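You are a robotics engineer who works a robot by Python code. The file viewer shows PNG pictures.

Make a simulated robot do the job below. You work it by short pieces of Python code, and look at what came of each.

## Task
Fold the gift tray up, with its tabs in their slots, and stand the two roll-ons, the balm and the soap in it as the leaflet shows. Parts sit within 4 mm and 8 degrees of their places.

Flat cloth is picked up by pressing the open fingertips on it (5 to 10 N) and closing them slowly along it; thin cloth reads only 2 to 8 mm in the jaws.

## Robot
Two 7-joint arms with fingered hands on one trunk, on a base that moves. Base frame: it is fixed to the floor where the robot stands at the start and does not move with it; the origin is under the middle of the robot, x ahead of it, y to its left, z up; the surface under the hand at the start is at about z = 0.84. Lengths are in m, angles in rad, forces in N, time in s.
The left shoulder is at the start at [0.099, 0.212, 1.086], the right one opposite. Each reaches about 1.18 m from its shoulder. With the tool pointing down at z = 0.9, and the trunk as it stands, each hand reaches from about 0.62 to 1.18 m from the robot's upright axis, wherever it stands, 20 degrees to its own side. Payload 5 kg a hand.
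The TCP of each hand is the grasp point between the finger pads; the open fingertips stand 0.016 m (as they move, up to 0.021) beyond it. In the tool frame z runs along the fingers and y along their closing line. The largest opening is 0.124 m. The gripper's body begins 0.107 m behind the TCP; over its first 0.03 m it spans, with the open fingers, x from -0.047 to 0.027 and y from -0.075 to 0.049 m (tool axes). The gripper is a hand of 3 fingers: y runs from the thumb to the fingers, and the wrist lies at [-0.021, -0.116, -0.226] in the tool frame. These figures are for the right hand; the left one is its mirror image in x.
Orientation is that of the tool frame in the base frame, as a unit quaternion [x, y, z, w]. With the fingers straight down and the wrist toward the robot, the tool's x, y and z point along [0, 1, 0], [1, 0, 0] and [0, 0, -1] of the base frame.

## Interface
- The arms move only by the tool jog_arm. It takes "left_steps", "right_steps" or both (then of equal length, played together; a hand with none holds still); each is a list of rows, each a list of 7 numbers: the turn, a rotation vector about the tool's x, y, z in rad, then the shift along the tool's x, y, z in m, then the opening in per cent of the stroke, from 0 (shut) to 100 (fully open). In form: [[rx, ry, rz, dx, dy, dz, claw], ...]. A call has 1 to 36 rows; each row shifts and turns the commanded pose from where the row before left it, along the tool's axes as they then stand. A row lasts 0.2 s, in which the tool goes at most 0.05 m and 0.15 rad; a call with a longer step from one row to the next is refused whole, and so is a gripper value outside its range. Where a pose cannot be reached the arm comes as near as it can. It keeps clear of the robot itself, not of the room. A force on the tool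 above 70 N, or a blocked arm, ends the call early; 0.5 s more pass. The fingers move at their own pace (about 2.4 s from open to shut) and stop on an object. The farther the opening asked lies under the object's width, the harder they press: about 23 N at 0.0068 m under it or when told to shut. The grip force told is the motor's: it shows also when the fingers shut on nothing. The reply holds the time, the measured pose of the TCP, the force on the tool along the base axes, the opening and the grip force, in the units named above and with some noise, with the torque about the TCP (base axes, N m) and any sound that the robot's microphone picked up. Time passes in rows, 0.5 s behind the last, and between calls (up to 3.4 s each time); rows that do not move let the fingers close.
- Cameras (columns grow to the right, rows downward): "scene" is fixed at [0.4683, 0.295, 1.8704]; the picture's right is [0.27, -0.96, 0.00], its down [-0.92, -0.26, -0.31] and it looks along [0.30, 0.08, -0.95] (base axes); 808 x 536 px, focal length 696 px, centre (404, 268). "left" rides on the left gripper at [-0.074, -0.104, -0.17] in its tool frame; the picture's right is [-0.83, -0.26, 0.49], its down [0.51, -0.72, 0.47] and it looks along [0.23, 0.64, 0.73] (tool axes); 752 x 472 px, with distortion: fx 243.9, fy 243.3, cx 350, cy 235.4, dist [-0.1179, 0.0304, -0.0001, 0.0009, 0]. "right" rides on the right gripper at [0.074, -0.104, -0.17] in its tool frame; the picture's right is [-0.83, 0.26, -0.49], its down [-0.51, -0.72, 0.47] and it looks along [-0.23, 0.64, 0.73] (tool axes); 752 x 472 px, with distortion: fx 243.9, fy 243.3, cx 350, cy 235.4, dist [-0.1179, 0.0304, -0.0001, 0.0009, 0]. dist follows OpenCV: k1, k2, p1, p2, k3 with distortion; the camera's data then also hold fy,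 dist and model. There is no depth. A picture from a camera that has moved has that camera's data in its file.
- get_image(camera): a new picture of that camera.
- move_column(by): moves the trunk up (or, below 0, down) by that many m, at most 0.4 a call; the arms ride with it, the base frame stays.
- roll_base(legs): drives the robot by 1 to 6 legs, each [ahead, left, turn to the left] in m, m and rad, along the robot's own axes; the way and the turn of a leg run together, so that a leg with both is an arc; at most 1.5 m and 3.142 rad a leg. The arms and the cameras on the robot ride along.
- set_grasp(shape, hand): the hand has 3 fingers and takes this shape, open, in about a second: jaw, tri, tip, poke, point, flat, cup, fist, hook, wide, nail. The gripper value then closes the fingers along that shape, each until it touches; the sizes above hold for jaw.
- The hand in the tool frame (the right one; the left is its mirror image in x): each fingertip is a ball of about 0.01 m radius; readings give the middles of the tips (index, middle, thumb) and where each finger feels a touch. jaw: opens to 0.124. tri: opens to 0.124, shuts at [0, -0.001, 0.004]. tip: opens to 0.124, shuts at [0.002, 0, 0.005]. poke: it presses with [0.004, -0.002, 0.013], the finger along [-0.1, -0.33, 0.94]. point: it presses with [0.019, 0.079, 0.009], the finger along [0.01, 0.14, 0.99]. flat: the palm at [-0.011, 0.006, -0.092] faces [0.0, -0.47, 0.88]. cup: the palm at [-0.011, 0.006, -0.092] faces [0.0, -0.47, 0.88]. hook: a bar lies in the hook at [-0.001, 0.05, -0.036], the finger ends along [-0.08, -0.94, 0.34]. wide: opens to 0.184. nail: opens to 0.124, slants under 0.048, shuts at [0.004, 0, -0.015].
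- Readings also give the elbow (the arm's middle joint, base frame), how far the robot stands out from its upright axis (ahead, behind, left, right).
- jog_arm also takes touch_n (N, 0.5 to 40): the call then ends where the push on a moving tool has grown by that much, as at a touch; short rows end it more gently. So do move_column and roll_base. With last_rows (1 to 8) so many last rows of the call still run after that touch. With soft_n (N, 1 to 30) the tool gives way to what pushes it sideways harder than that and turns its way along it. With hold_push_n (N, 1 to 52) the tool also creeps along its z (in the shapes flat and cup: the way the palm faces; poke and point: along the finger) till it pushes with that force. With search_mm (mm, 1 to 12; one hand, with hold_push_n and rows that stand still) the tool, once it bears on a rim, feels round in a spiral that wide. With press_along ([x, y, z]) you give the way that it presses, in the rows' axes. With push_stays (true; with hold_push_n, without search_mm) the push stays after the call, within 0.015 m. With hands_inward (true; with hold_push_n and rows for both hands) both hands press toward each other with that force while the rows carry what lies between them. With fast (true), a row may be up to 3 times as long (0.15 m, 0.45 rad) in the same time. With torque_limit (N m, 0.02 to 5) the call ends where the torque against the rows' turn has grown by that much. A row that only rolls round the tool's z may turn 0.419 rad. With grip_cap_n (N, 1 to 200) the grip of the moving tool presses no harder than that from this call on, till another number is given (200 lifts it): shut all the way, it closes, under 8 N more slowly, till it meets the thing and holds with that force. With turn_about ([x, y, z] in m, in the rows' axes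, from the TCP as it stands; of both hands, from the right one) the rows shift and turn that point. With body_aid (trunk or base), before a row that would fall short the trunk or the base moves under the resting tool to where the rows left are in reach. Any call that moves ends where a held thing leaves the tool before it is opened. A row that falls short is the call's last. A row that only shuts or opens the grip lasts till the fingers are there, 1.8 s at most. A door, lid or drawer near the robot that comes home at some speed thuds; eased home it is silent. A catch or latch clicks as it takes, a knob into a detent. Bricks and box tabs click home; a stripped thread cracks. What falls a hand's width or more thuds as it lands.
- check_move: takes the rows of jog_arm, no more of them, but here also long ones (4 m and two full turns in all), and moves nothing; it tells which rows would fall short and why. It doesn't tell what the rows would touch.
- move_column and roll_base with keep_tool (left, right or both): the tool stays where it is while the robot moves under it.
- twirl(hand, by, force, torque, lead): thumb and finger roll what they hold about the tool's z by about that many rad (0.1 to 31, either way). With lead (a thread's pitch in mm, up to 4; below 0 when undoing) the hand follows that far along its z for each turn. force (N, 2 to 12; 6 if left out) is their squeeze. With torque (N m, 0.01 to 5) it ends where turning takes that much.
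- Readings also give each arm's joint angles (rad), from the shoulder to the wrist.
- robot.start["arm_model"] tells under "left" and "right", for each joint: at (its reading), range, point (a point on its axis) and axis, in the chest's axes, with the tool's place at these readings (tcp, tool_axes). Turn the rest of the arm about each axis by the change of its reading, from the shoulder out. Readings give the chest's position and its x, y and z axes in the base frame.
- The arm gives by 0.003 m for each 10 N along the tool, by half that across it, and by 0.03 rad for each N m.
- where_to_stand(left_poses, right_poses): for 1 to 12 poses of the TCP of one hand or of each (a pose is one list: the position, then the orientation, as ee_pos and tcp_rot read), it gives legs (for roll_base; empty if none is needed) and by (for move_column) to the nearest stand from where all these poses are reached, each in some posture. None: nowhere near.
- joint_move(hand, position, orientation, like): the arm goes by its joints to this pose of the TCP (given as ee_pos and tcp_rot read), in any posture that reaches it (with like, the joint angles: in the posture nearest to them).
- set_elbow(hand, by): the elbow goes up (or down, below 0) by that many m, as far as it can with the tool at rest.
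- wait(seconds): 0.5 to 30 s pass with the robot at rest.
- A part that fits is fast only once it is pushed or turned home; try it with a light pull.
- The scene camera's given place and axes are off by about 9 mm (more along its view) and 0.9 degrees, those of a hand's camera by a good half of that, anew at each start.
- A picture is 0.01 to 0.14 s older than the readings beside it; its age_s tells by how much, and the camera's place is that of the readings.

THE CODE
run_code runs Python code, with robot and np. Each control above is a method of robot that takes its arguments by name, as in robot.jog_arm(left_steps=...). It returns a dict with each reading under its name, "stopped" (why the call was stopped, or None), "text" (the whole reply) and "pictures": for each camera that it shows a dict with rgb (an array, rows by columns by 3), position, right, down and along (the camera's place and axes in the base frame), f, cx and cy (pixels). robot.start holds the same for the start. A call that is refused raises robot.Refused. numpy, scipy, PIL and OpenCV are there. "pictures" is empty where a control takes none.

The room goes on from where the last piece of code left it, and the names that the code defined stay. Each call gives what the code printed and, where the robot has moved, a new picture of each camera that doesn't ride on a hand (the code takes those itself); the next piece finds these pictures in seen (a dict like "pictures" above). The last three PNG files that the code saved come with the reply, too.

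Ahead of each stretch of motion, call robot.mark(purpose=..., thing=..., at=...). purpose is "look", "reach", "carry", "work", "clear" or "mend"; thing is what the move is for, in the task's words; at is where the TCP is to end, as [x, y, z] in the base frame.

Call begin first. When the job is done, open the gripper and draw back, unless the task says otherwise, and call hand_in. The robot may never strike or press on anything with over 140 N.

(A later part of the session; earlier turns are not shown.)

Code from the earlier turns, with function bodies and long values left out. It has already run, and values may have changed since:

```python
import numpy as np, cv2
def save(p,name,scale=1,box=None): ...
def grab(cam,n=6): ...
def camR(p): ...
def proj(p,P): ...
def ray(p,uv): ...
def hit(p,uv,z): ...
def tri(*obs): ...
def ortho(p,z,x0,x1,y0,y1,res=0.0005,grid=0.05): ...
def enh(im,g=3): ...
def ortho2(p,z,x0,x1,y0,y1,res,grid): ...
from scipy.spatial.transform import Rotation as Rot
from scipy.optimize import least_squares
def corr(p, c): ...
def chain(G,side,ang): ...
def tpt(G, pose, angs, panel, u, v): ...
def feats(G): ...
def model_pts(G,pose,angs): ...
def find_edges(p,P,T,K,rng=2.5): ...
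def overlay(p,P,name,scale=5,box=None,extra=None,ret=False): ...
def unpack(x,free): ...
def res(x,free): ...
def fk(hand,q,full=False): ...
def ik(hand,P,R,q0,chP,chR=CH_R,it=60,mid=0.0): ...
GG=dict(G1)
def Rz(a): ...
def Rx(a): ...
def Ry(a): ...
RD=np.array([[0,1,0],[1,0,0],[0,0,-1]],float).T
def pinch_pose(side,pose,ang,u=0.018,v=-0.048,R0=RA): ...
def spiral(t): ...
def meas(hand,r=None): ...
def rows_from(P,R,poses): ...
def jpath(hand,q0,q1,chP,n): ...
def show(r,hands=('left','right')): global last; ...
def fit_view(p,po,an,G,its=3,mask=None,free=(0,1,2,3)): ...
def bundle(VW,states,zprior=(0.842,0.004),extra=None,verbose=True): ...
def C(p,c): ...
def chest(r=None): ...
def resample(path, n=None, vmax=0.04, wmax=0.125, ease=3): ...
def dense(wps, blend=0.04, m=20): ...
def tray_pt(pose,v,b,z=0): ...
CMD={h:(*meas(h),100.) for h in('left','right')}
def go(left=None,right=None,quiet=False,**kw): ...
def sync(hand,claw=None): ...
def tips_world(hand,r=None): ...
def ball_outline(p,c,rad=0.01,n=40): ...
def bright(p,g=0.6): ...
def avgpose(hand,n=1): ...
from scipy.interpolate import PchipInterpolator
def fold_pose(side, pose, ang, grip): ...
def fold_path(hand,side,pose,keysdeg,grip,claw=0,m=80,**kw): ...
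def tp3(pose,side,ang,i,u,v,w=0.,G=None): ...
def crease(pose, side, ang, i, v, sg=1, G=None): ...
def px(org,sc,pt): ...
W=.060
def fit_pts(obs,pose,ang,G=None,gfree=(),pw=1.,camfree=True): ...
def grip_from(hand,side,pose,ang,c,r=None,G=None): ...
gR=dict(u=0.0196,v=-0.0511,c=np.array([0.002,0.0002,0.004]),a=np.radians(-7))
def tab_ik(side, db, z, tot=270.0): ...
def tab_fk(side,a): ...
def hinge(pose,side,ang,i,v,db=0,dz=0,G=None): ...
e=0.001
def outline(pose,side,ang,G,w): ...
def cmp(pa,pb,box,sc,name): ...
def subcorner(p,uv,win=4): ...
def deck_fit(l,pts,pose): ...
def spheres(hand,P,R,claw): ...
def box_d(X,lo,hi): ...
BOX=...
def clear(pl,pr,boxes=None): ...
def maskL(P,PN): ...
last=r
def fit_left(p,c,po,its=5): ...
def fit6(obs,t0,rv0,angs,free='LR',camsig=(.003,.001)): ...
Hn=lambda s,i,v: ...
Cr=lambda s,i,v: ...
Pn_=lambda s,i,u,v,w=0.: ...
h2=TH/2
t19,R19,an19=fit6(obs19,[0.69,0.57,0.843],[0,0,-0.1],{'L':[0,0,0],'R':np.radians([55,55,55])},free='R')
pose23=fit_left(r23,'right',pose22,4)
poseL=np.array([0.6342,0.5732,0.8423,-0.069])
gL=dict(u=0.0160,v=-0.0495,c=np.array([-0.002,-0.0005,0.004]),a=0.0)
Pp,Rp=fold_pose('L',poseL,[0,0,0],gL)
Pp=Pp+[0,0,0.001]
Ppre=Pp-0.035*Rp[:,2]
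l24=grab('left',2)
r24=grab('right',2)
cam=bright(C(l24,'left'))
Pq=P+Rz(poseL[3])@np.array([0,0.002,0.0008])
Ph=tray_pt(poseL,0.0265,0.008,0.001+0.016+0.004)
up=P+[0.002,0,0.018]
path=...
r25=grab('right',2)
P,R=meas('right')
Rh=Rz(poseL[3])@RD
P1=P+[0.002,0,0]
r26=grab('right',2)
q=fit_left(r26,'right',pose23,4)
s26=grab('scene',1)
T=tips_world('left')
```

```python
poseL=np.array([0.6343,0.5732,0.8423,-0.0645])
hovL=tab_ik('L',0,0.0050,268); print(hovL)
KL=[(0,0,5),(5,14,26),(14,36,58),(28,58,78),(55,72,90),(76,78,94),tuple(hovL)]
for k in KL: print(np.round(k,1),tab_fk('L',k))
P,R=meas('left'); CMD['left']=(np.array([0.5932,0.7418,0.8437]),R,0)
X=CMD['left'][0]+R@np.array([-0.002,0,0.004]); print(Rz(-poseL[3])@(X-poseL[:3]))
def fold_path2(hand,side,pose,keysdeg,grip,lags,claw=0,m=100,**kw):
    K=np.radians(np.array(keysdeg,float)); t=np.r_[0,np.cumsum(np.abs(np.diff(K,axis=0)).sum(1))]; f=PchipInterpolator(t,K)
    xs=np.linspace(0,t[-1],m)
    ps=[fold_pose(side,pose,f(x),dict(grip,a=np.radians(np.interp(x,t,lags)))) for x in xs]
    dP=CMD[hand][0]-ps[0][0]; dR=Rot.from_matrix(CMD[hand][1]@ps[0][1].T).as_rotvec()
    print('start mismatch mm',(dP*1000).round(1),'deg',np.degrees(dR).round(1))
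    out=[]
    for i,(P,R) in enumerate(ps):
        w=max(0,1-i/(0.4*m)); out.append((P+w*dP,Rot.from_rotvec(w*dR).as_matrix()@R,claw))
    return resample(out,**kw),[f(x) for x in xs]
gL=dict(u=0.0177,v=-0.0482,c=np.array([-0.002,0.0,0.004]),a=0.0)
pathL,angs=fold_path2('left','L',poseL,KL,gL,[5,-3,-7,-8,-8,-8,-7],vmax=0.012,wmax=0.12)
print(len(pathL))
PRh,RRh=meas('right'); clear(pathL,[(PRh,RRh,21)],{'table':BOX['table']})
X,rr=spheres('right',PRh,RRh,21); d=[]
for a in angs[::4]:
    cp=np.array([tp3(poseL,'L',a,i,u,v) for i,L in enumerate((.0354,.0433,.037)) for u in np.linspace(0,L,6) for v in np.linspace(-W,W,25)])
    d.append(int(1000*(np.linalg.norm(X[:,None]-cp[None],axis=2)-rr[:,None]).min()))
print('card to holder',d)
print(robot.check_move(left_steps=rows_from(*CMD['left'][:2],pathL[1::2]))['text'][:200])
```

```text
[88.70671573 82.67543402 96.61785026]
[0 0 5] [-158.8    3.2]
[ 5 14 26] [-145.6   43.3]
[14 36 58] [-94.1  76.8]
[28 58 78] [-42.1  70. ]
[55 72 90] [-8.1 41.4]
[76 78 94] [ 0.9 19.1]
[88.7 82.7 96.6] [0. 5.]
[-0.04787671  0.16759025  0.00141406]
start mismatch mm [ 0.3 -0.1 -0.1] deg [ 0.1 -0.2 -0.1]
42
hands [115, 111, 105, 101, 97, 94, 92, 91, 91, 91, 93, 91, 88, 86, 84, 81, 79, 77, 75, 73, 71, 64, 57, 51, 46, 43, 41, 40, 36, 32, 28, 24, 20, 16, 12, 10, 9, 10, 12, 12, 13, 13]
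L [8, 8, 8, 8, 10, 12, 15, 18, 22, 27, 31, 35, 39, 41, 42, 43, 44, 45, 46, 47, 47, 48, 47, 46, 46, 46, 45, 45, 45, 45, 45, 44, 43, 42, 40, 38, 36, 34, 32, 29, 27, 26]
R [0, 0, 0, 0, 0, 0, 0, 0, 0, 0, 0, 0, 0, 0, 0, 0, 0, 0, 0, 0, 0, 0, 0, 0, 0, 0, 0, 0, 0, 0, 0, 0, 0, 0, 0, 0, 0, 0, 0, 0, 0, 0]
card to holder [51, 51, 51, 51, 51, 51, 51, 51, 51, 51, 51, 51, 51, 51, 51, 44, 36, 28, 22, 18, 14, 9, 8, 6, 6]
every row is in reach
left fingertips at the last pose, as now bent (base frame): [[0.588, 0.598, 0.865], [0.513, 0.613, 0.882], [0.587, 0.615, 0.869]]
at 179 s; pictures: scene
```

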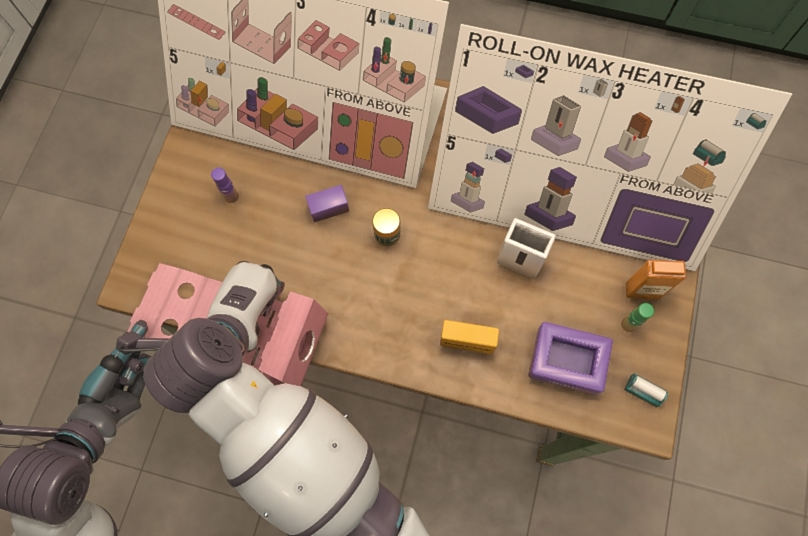

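```python
pathL,angs=fold_path2('left','L',poseL,KL[:5],gL,[5,-3,-7,-8,-8],vmax=0.012,wmax=0.12)
print(len(pathL))
robot.mark(purpose='work',thing='gift tray',at=pathL[-1][0].tolist())
r=go(left=pathL[:36])
r27=grab('right',2); l27=grab('left',2)
an={'L':np.radians(KL[4]),'R':an19['R']}; Pm=model_pts(GG,poseL,an)[0]
overlay(bright(C(r27,'right')),Pm,'a.png',5,(170,170,450,430)); overlay(bright(C(l27,'left')),Pm,'b.png',4,(200,120,520,400))
```

```text
start mismatch mm [ 0.3 -0.1 -0.1] deg [ 0.1 -0.2 -0.1]
35
t 186.2 stopped: None
left pos [0.5859, 0.631, 0.8955] rot [0.662, 0.25, 0.643, 0.294] F [-0.1, 0.7, -0.8] T [-0.08, -0.03, -0.03] open 0.0008 grip 23.0
   tips [[-0.0031, 0.0078, 0.0044], [0.013, -0.0024, -0.0718], [-0.0009, -0.009, 0.0033]] q [1.323, 0.881, -1.11, 2.061, -1.356, -0.637, 1.34]
  > left_touch: [[-0.0044, 0.0029, 0.0053], -, [0.0003, -0.0014, 0.0031]]
  > right_touch: [[0.0046, 0.0264, 0.0169], -, -]
  > left joints allow a turn about the tool's z of: [4.014, -4.014]
left off by mm [ 0.3  1.7 -1.1] deg [-0.26  0.07 -0.19]
at 186 s; pictures: scene, a.png, b.png
```

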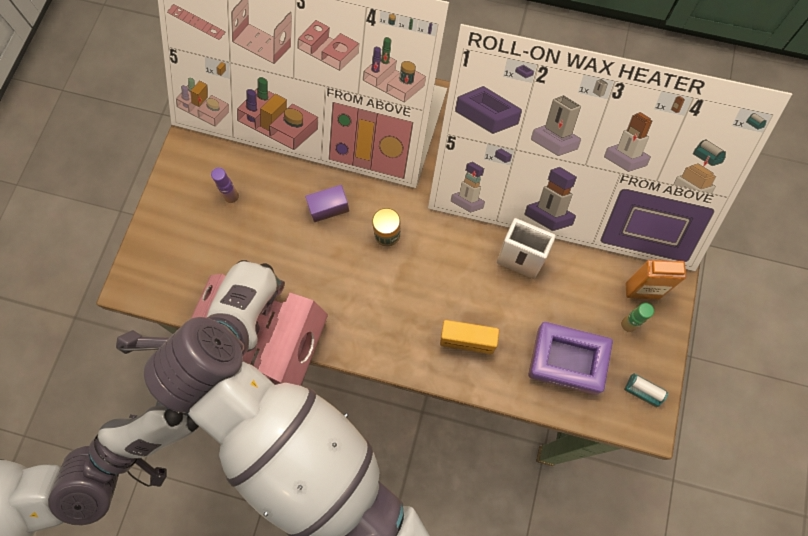

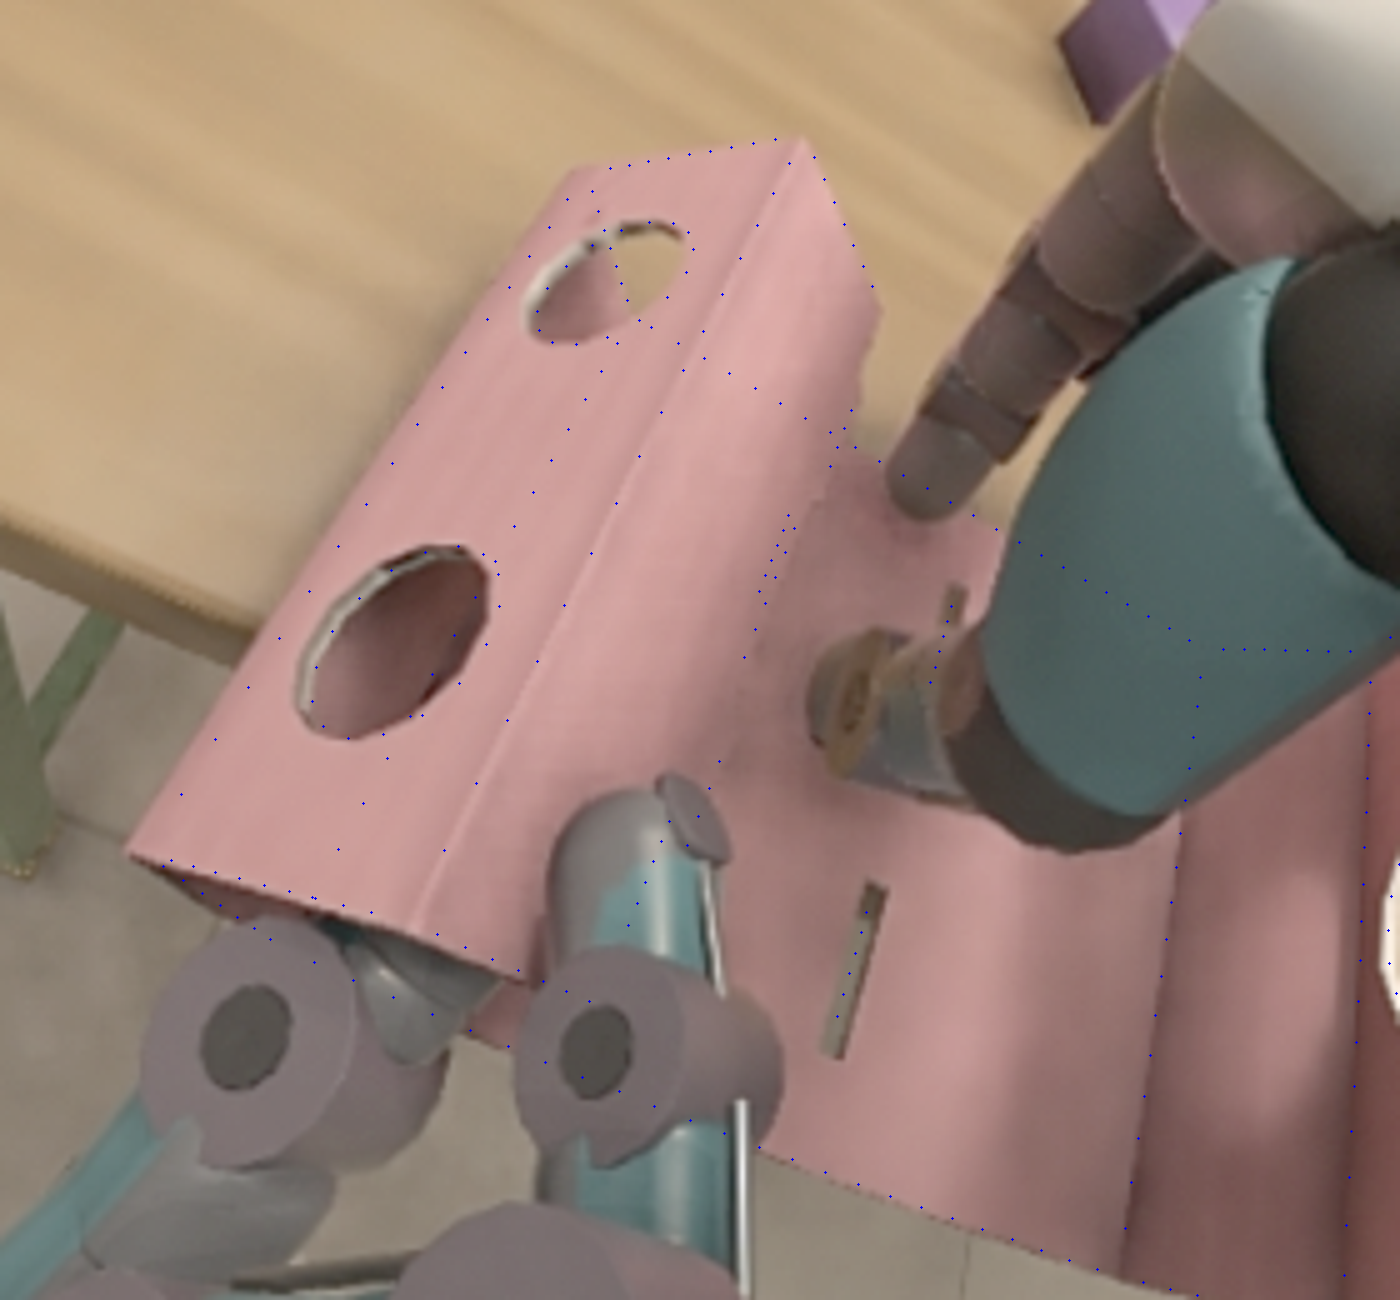

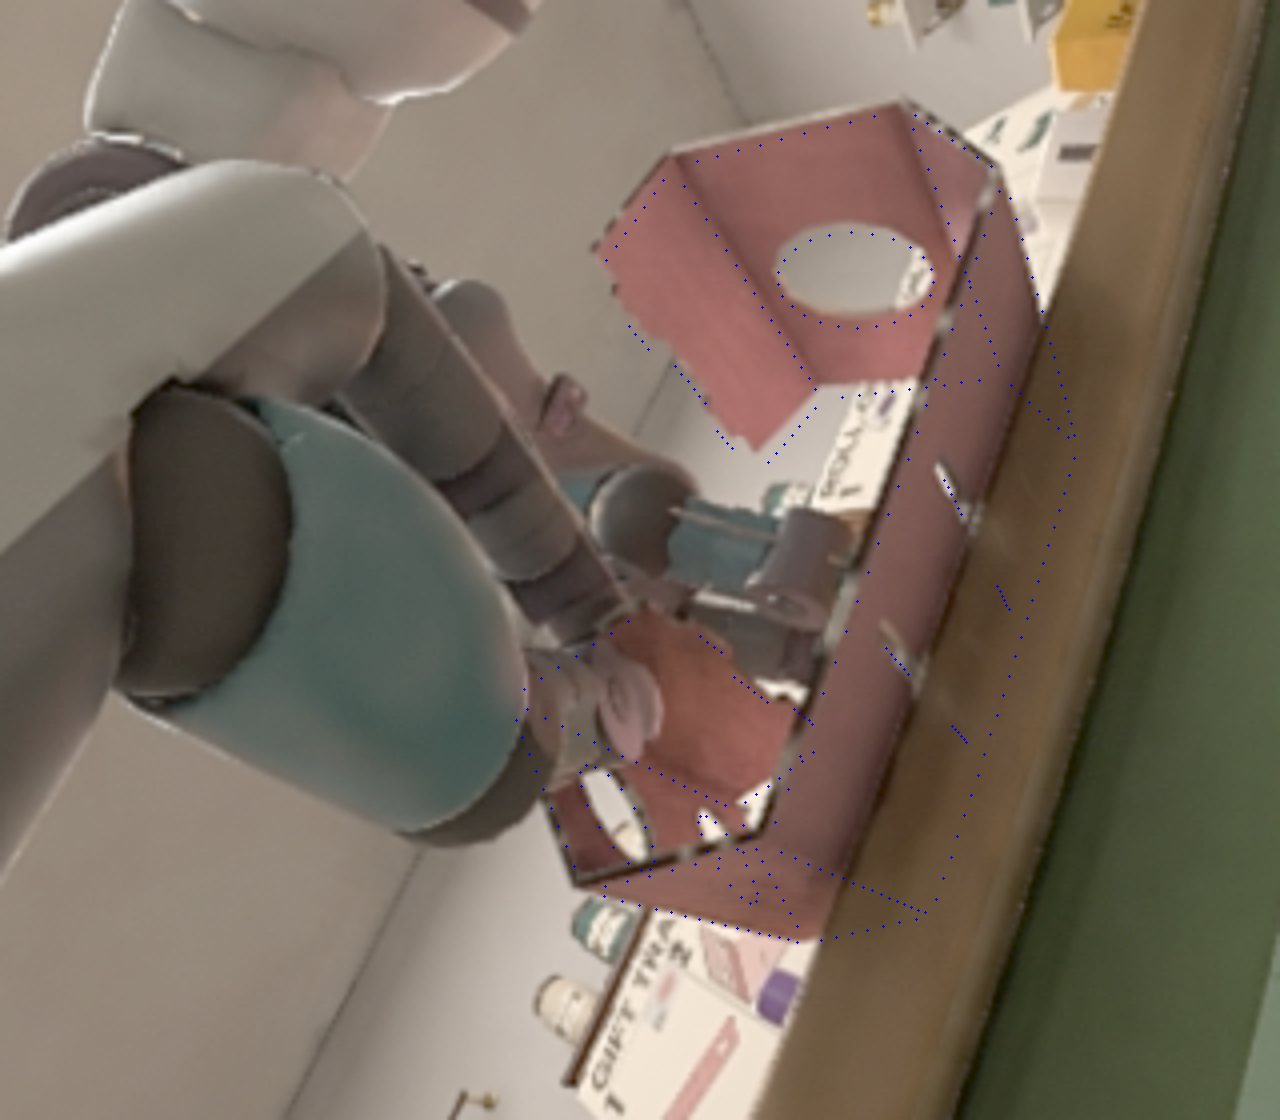

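```python
P,R=meas('left'); CMD['left']=(P,R,0)
pathL,angs=fold_path2('left','L',poseL,KL[4:],gL,[-8,-8,-7],vmax=0.007,wmax=0.09)
print(len(pathL))
robot.mark(purpose='work',thing='gift tray',at=pathL[-1][0].tolist())
r=go(left=pathL+[pathL[-1]]*2)
r28=grab('right',2); l28=grab('left',3)
save(bright(r28),'a.png',7,(210,190,400,410)); save(bright(l28,0.45),'b.png',9,(300,200,440,370))
```

```text
start mismatch mm [ 0.3  1.7 -1.1] deg [-0.3  0.1 -0.2]
12
t 189.6 stopped: None
left pos [0.5828, 0.6043, 0.8691] rot [0.704, -0.055, 0.708, -0.007] F [-1.4, 0.6, -1.5] T [-0.13, 0.01, -0.01] open 0.0008 grip 22.7
   tips [[-0.0038, 0.008, 0.005], [0.013, -0.0024, -0.0718], [0.0, -0.0093, 0.0031]] q [1.874, 0.951, -1.632, 2.142, -0.532, -0.52, 0.18]
  > left_mean force: [-1.66, 0.41, -1.35]
  > left_touch: [[-0.0041, 0.0019, 0.0051], -, [0.0008, -0.0042, 0.0017]]
  > right_mean force: [3.17, -0.33, 11.5]
  > right_touch: [[0.0062, 0.0241, 0.0167], -, [0.0055, -0.0299, 0.0159]]
  > left joints allow a turn about the tool's z of: [3.142, -4.712]
left off by mm [-1.2 -0.7  0.6] deg [ 0.02 -0.15 -0.21]
at 190 s; pictures: scene, a.png, b.png
```

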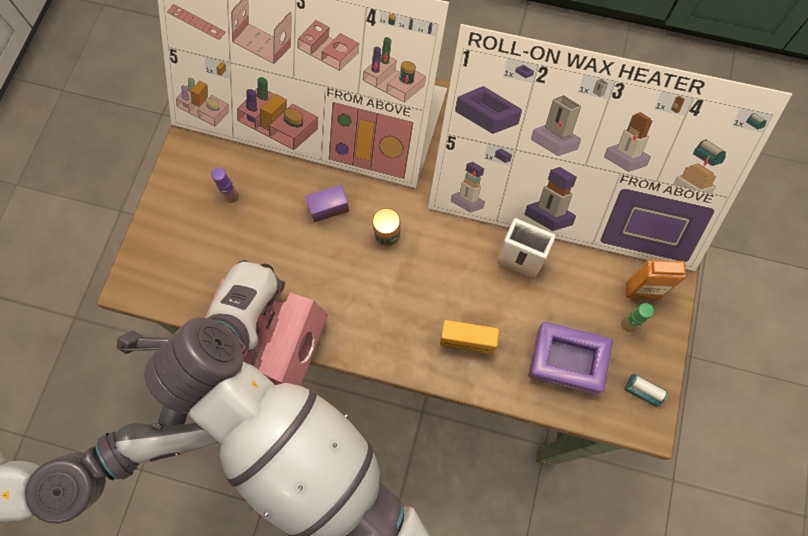

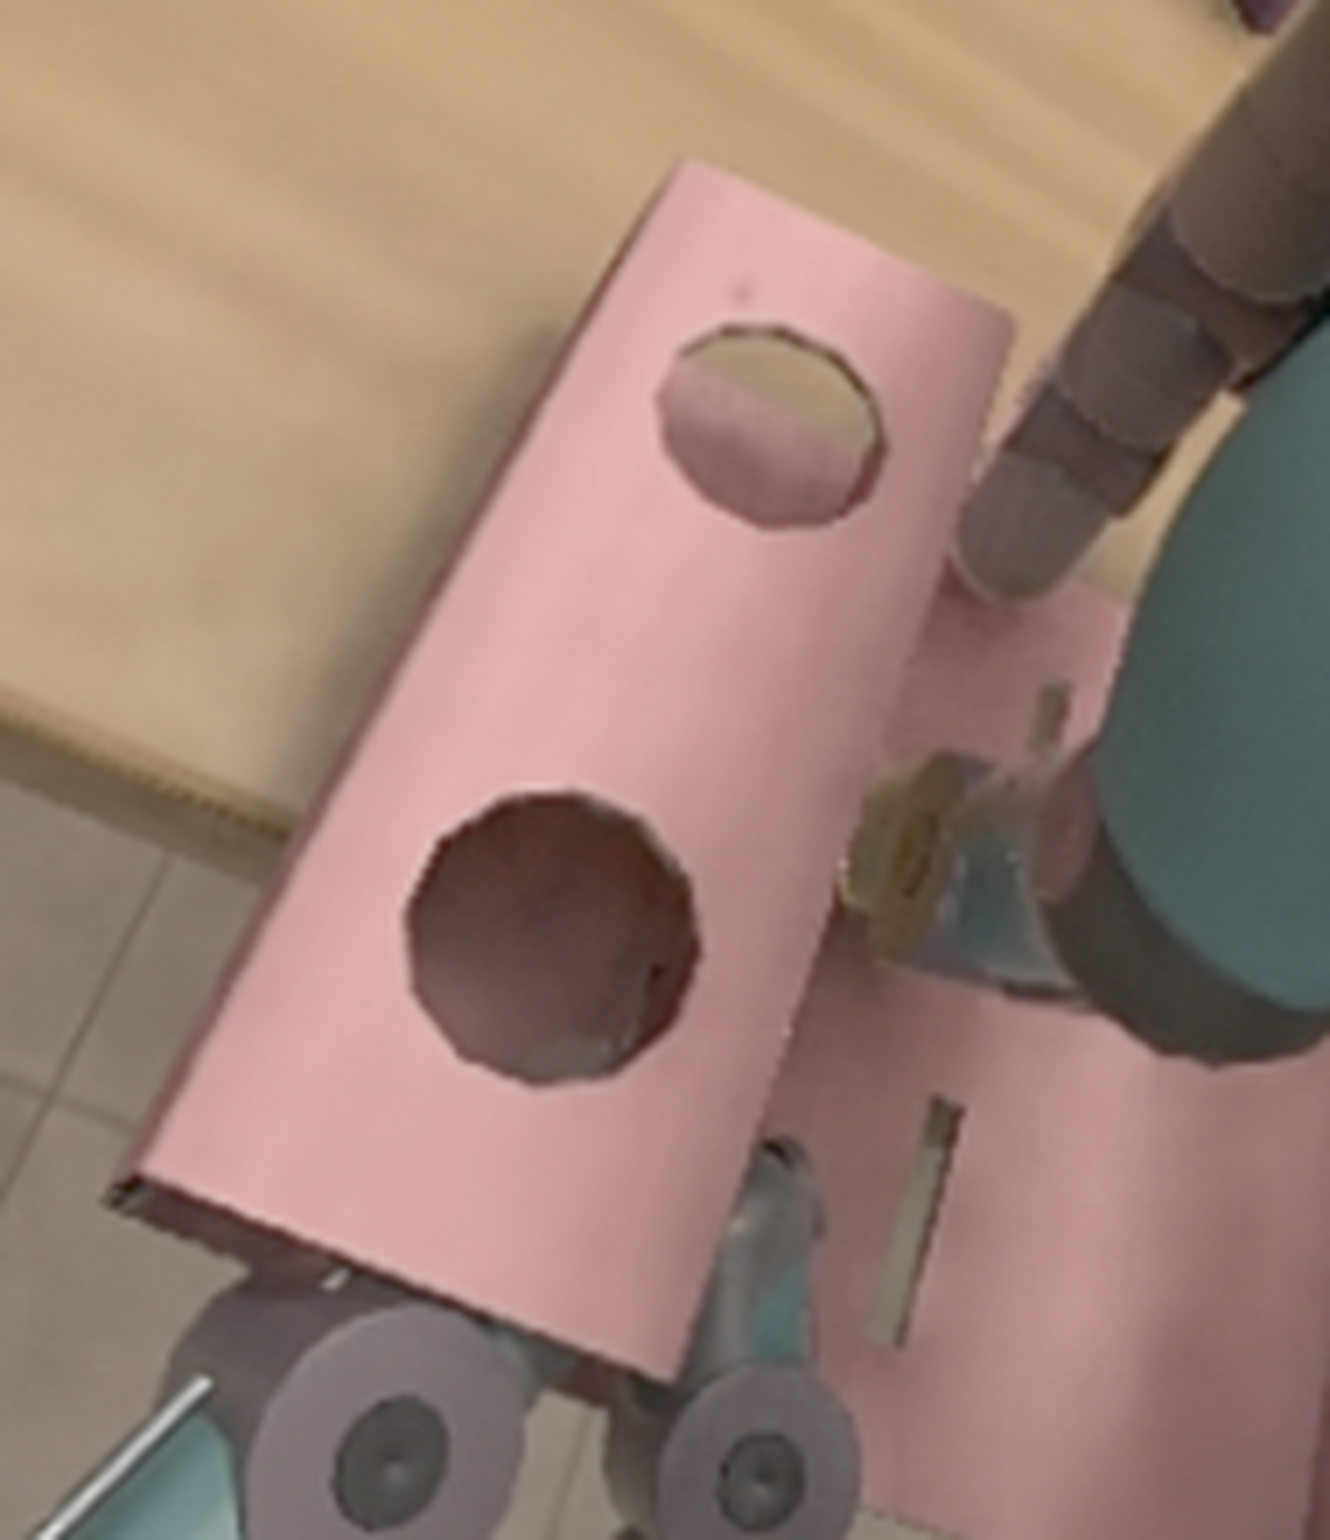

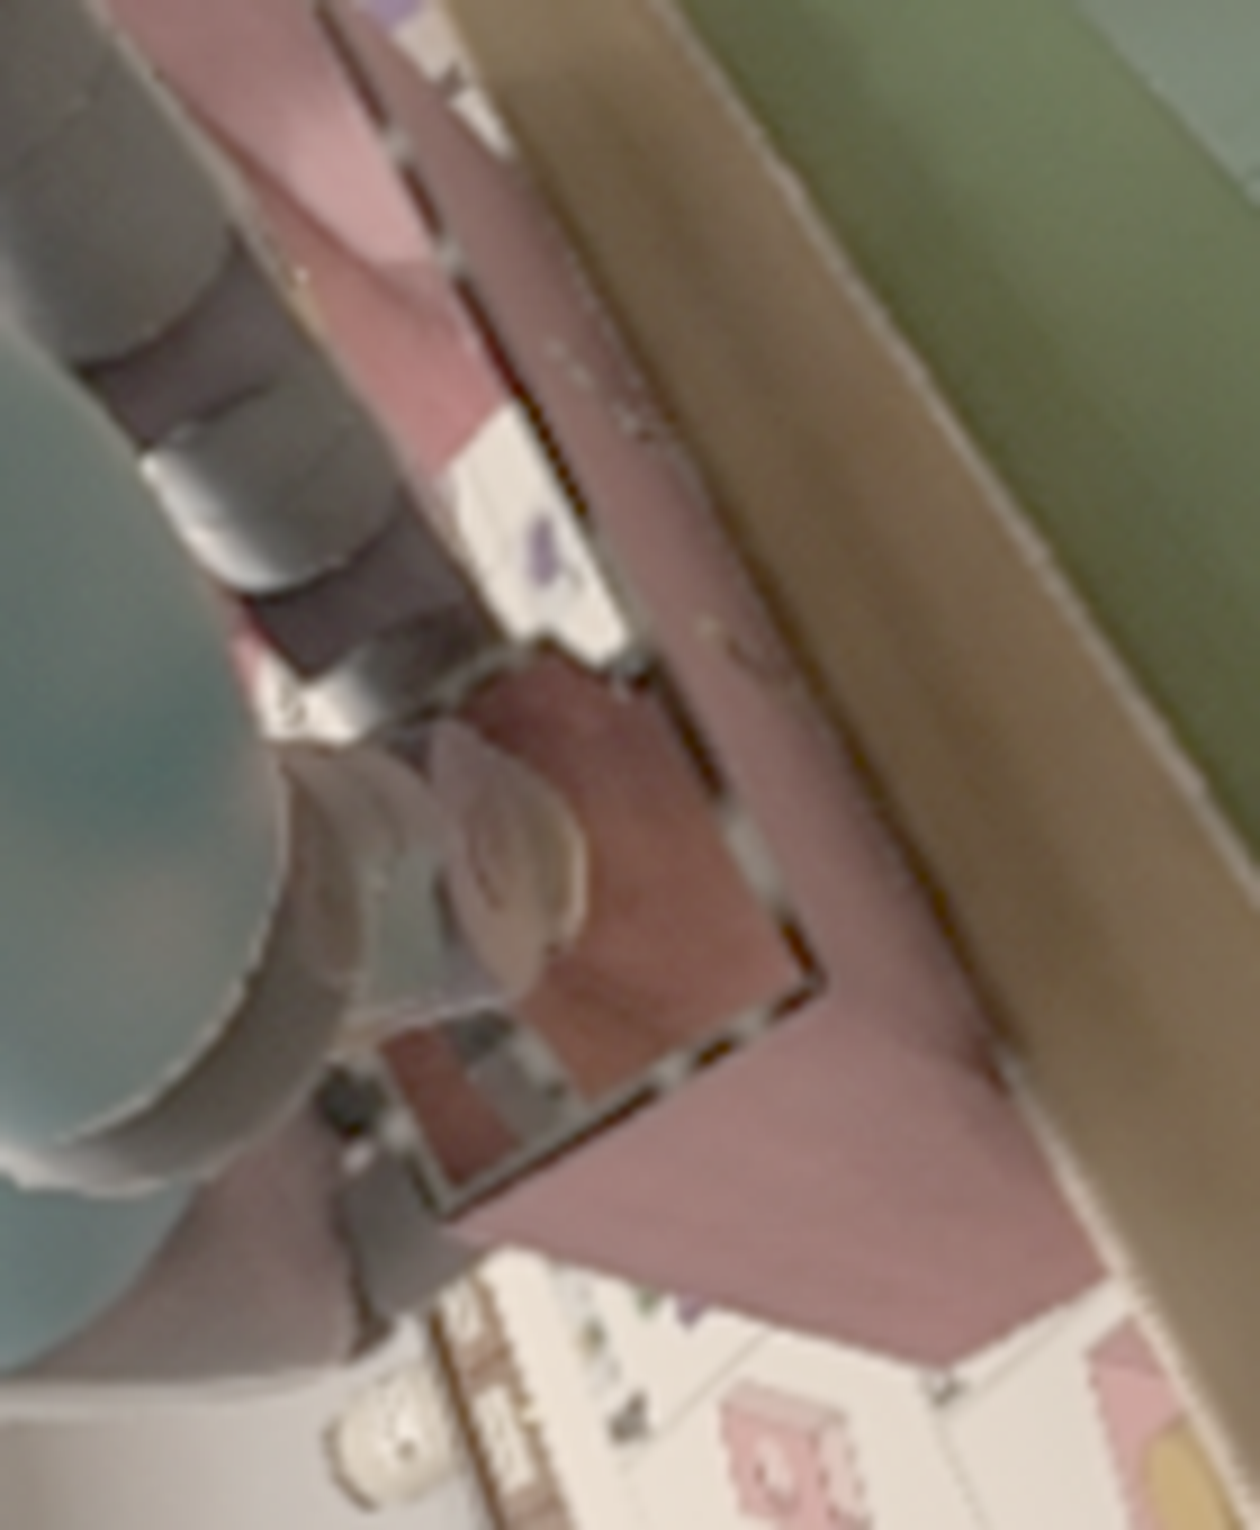

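```python
Rc=C(r28,'right');Lc=C(l28,'left'); oa=((210,190),7); ob_=((300,200),9)
def HL(i,v,db=0,dz=0): return lambda p,a,G:hinge(p,'L',a,i,v,db,dz,G)
def TL(i,u,v,w=0): return lambda p,a,G:tp3(p,'L',a,i,G[u] if isinstance(u,str) else u,v,w,G)
def fit_pts2(obs,pose,ang,side,gfree=(),cams=(.004,.0015),pw=1):
    G=dict(GG); cl=[]
    for p,_,_ in obs:
        if not any(p is c for c in cl): cl.append(p)
    def un(x):
        g=dict(G); g.update({k:G[k]+v for k,v in zip(gfree,x[7:])}); return np.array(pose)+x[:4],np.array(ang)+x[4:7],g,x[7+len(gfree):].reshape(-1,6)
    def f(x):
        po,a,g,d=un(x); cc=[corr(c,e) for c,e in zip(cl,d)]
        r=[(proj(cc[[c is p for c in cl].index(True)],fn(po,a,g))-uv)/0.5 for p,uv,fn in obs]
        return np.concatenate(r+[x[:4]/np.array([.002,.002,.0005,.02])*pw,x[4:7]/0.5,x[7:7+len(gfree)]/0.0007,(d/np.array([cams[0]]*3+[cams[1]]*3)).ravel()])
    sol=least_squares(f,np.zeros(7+len(gfree)+6*len(cl)),x_scale=1e-3,loss='soft_l1',f_scale=2)
    po,a,g,d=un(sol.x); sd=np.sqrt(np.diag(np.linalg.inv(sol.jac.T@sol.jac)))
    print('pose',po.round(4),'ang',np.degrees(a).round(1),'+-',np.degrees(sd[4:7]).round(1),'sum',np.degrees(a.sum()).round(1),{k:float(round(g[k]*1000,1)) for k in gfree}); print((sol.fun[:2*len(obs)]*.5).reshape(-1,2).round(1).tolist()); print(d.round(4))
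    s=1 if side=='L' else -1; p,dd=chain(g,side,a)[2]; t=p+dd*(g['f'+side]+g['tab']); print('tab db,z mm',np.round([(g['s'+side]-t[0])*s*1000,t[1]*1000],1),'crease3',(p*1000).round(1))
    return po,a,g,[corr(c,e) for c,e in zip(cl,d)]
obs28=[(Rc,px(*oa,(688,156)),HL(1,W,e*.7,e*.7)),(Rc,px(*oa,(1018,318)),HL(2,W,-e,e*.5)),(Rc,px(*oa,(675,1383)),HL(2,-W,-e,e*.5)),(Rc,px(*oa,(137,1170)),HL(1,-W,e*.7,e*.7)),(Rc,px(*oa,(108,1203)),HL(0,-W,e,0)),
(Rc,px(*oa,(947,1100)),TL(-1,'sR',-.016,h2)),(Rc,px(*oa,(888,1345)),TL(-1,'sR',-.044,h2)),(Rc,px(*oa,(1055,685)),TL(-1,'sR',.044,h2)),
(Lc,px(*ob_,(815,980)),HL(0,-W)),(Lc,px(*ob_,(447,1208)),HL(1,-W)),(Lc,px(*ob_,(945,1368)),HL(1,W,e*.7,e*.7)),(Lc,px(*ob_,(542,640)),TL(2,'fL',-W+.003)),(Lc,px(*ob_,(706,622)),TL(-1,'sL',-.044,-h2))]
po28,a28,g28,cc=fit_pts2(obs28,poseL,np.radians(hovL),'L',gfree=('hL','dL','B'))
g=grip_from('left','L',po28,a28,gL['c'],G=g28); print(g)
overlay(bright(cc[1],0.45),outline(po28,'L',a28,g28,0),'a.png',9,(300,200,440,370))
overlay(bright(cc[0]),outline(po28,'L',a28,g28,0),'b.png',7,(210,190,400,410))
```

```text
pose [ 0.6338  0.5726  0.8425 -0.0559] ang [ 88.6  81.4 100. ] +- [0.6 0.9 1.3] sum 270.0 {'hL': 35.7, 'dL': 43.6, 'B': 71.1}
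[[-0.3, 0.4], [0.9, -0.1], [-0.3, -0.4], [0.6, 0.2], [-0.5, 0.6], [0.1, 0.0], [-0.9, -0.2], [0.7, -0.8], [0.4, -0.4], [0.4, 0.4], [-0.3, 0.3], [0.2, -0.1], [-1.4, -0.2]]
[[-0.0029 -0.0012 -0.0001  0.0003 -0.0003  0.0003]
 [ 0.0011  0.0019  0.0013  0.0014 -0.0006 -0.0008]]
tab db,z mm [-1.1  6.4] crease3 [29.1 43.3]
u,v,w [ 0.0186 -0.0487 -0.0002] tool vs flap deg [-0.7  0.2  5. ]
{'u': np.float64(0.018626201135559857), 'v': np.float64(-0.04867687248848473), 'c': array([-0.0020158 , -0.00018068,  0.0039978 ]), 'a': np.float64(-0.08723441928117047)}
at 190 s; pictures: a.png, b.png
```

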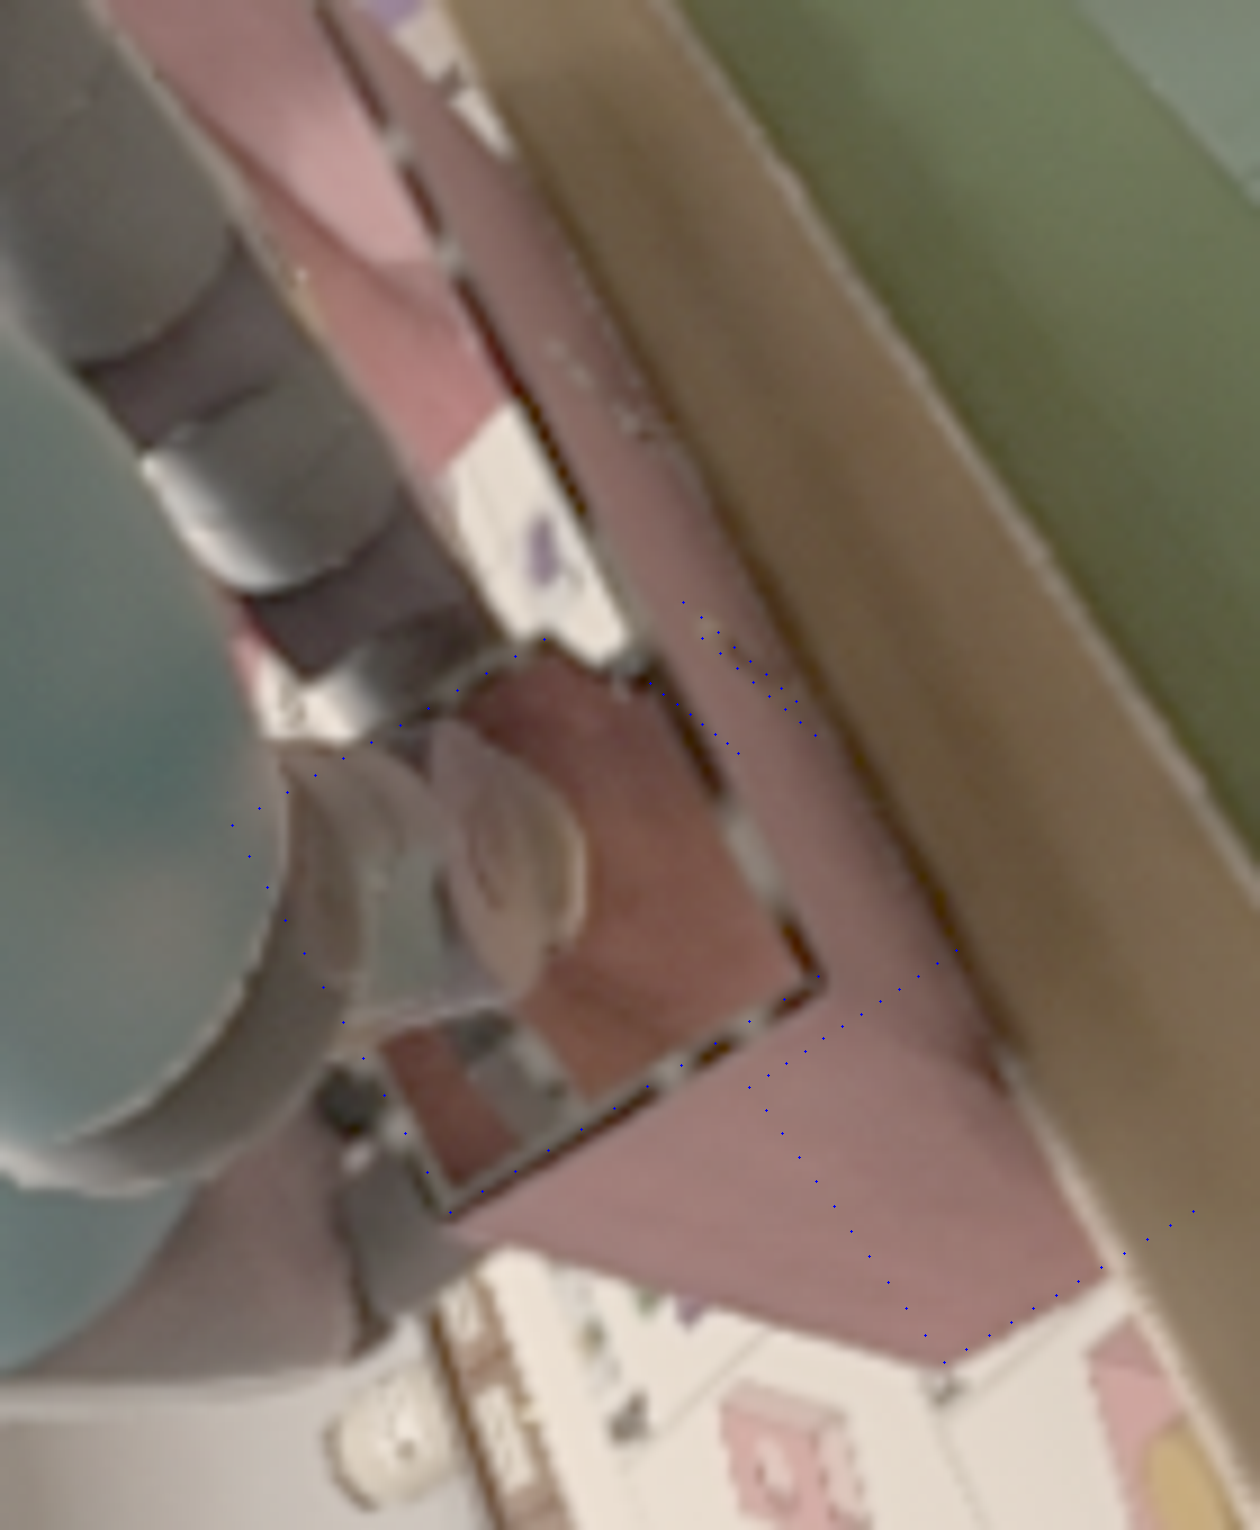

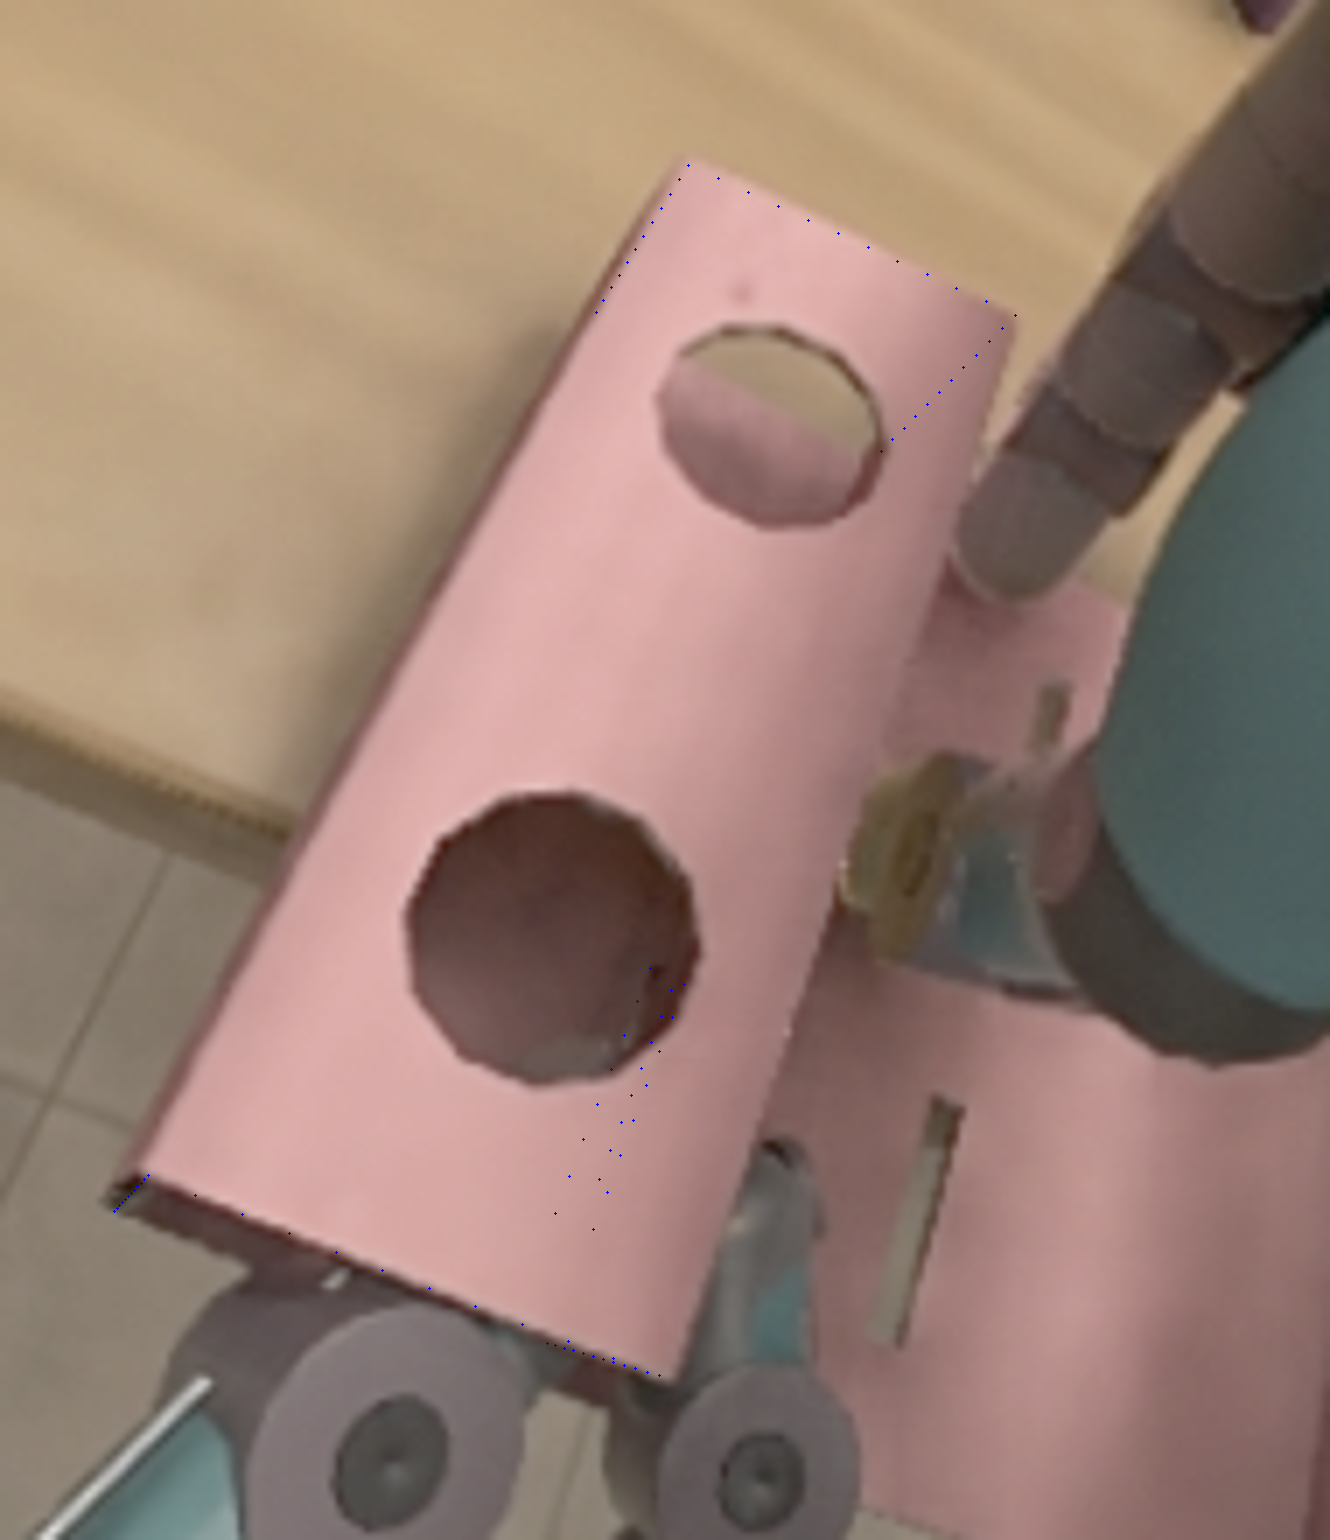

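```python
import inspect
print(poseL, po28, np.degrees(a28), g28, gL, gR)
```

```text
[ 0.6343  0.5732  0.8423 -0.0645] [ 0.63379365  0.57263598  0.84245476 -0.05593198] [ 88.6062269   81.3810949  100.04714404] {'B': np.float64(0.07112658591107911), 'W': 0.06, 'hL': np.float64(0.035720198773935584), 'dL': np.float64(0.04359865642046583), 'fL': 0.034, 'hR': 0.0354, 'dR': 0.0615, 'fR': 0.034, 'tab': np.float64(0.0029017837125814823), 'tap': np.float64(0.003138071281687797), 'tw': 0.0115, 'tc': np.float64(0.030126725702191267), 'rL': np.float64(0.012965333670648596), 'cL': 0.0219, 'rR': np.float64(0.02240202961948109), 'cR': 0.03115, 'sL': 0.028, 'sR': -0.0094, 'sl': 0.014} {'u': 0.0177, 'v': -0.0482, 'c': array([-0.002,  0.   ,  0.004]), 'a': 0.0} {'u': 0.0196, 'v': -0.0511, 'c': array([0.002 , 0.0002, 0.004 ]), 'a': np.float64(-0.13962634015954636)}
at 190 s; pictures: none, as the robot has not moved
```

```python
l30=grab('left',3); r30=grab('right',3); s30=grab('scene',2)
save(l30,'a.png',2); save(r30,'b.png',2); save(s30,'c.png',2)
```

```text
at 190 s; pictures: a.png, b.png, c.png
```

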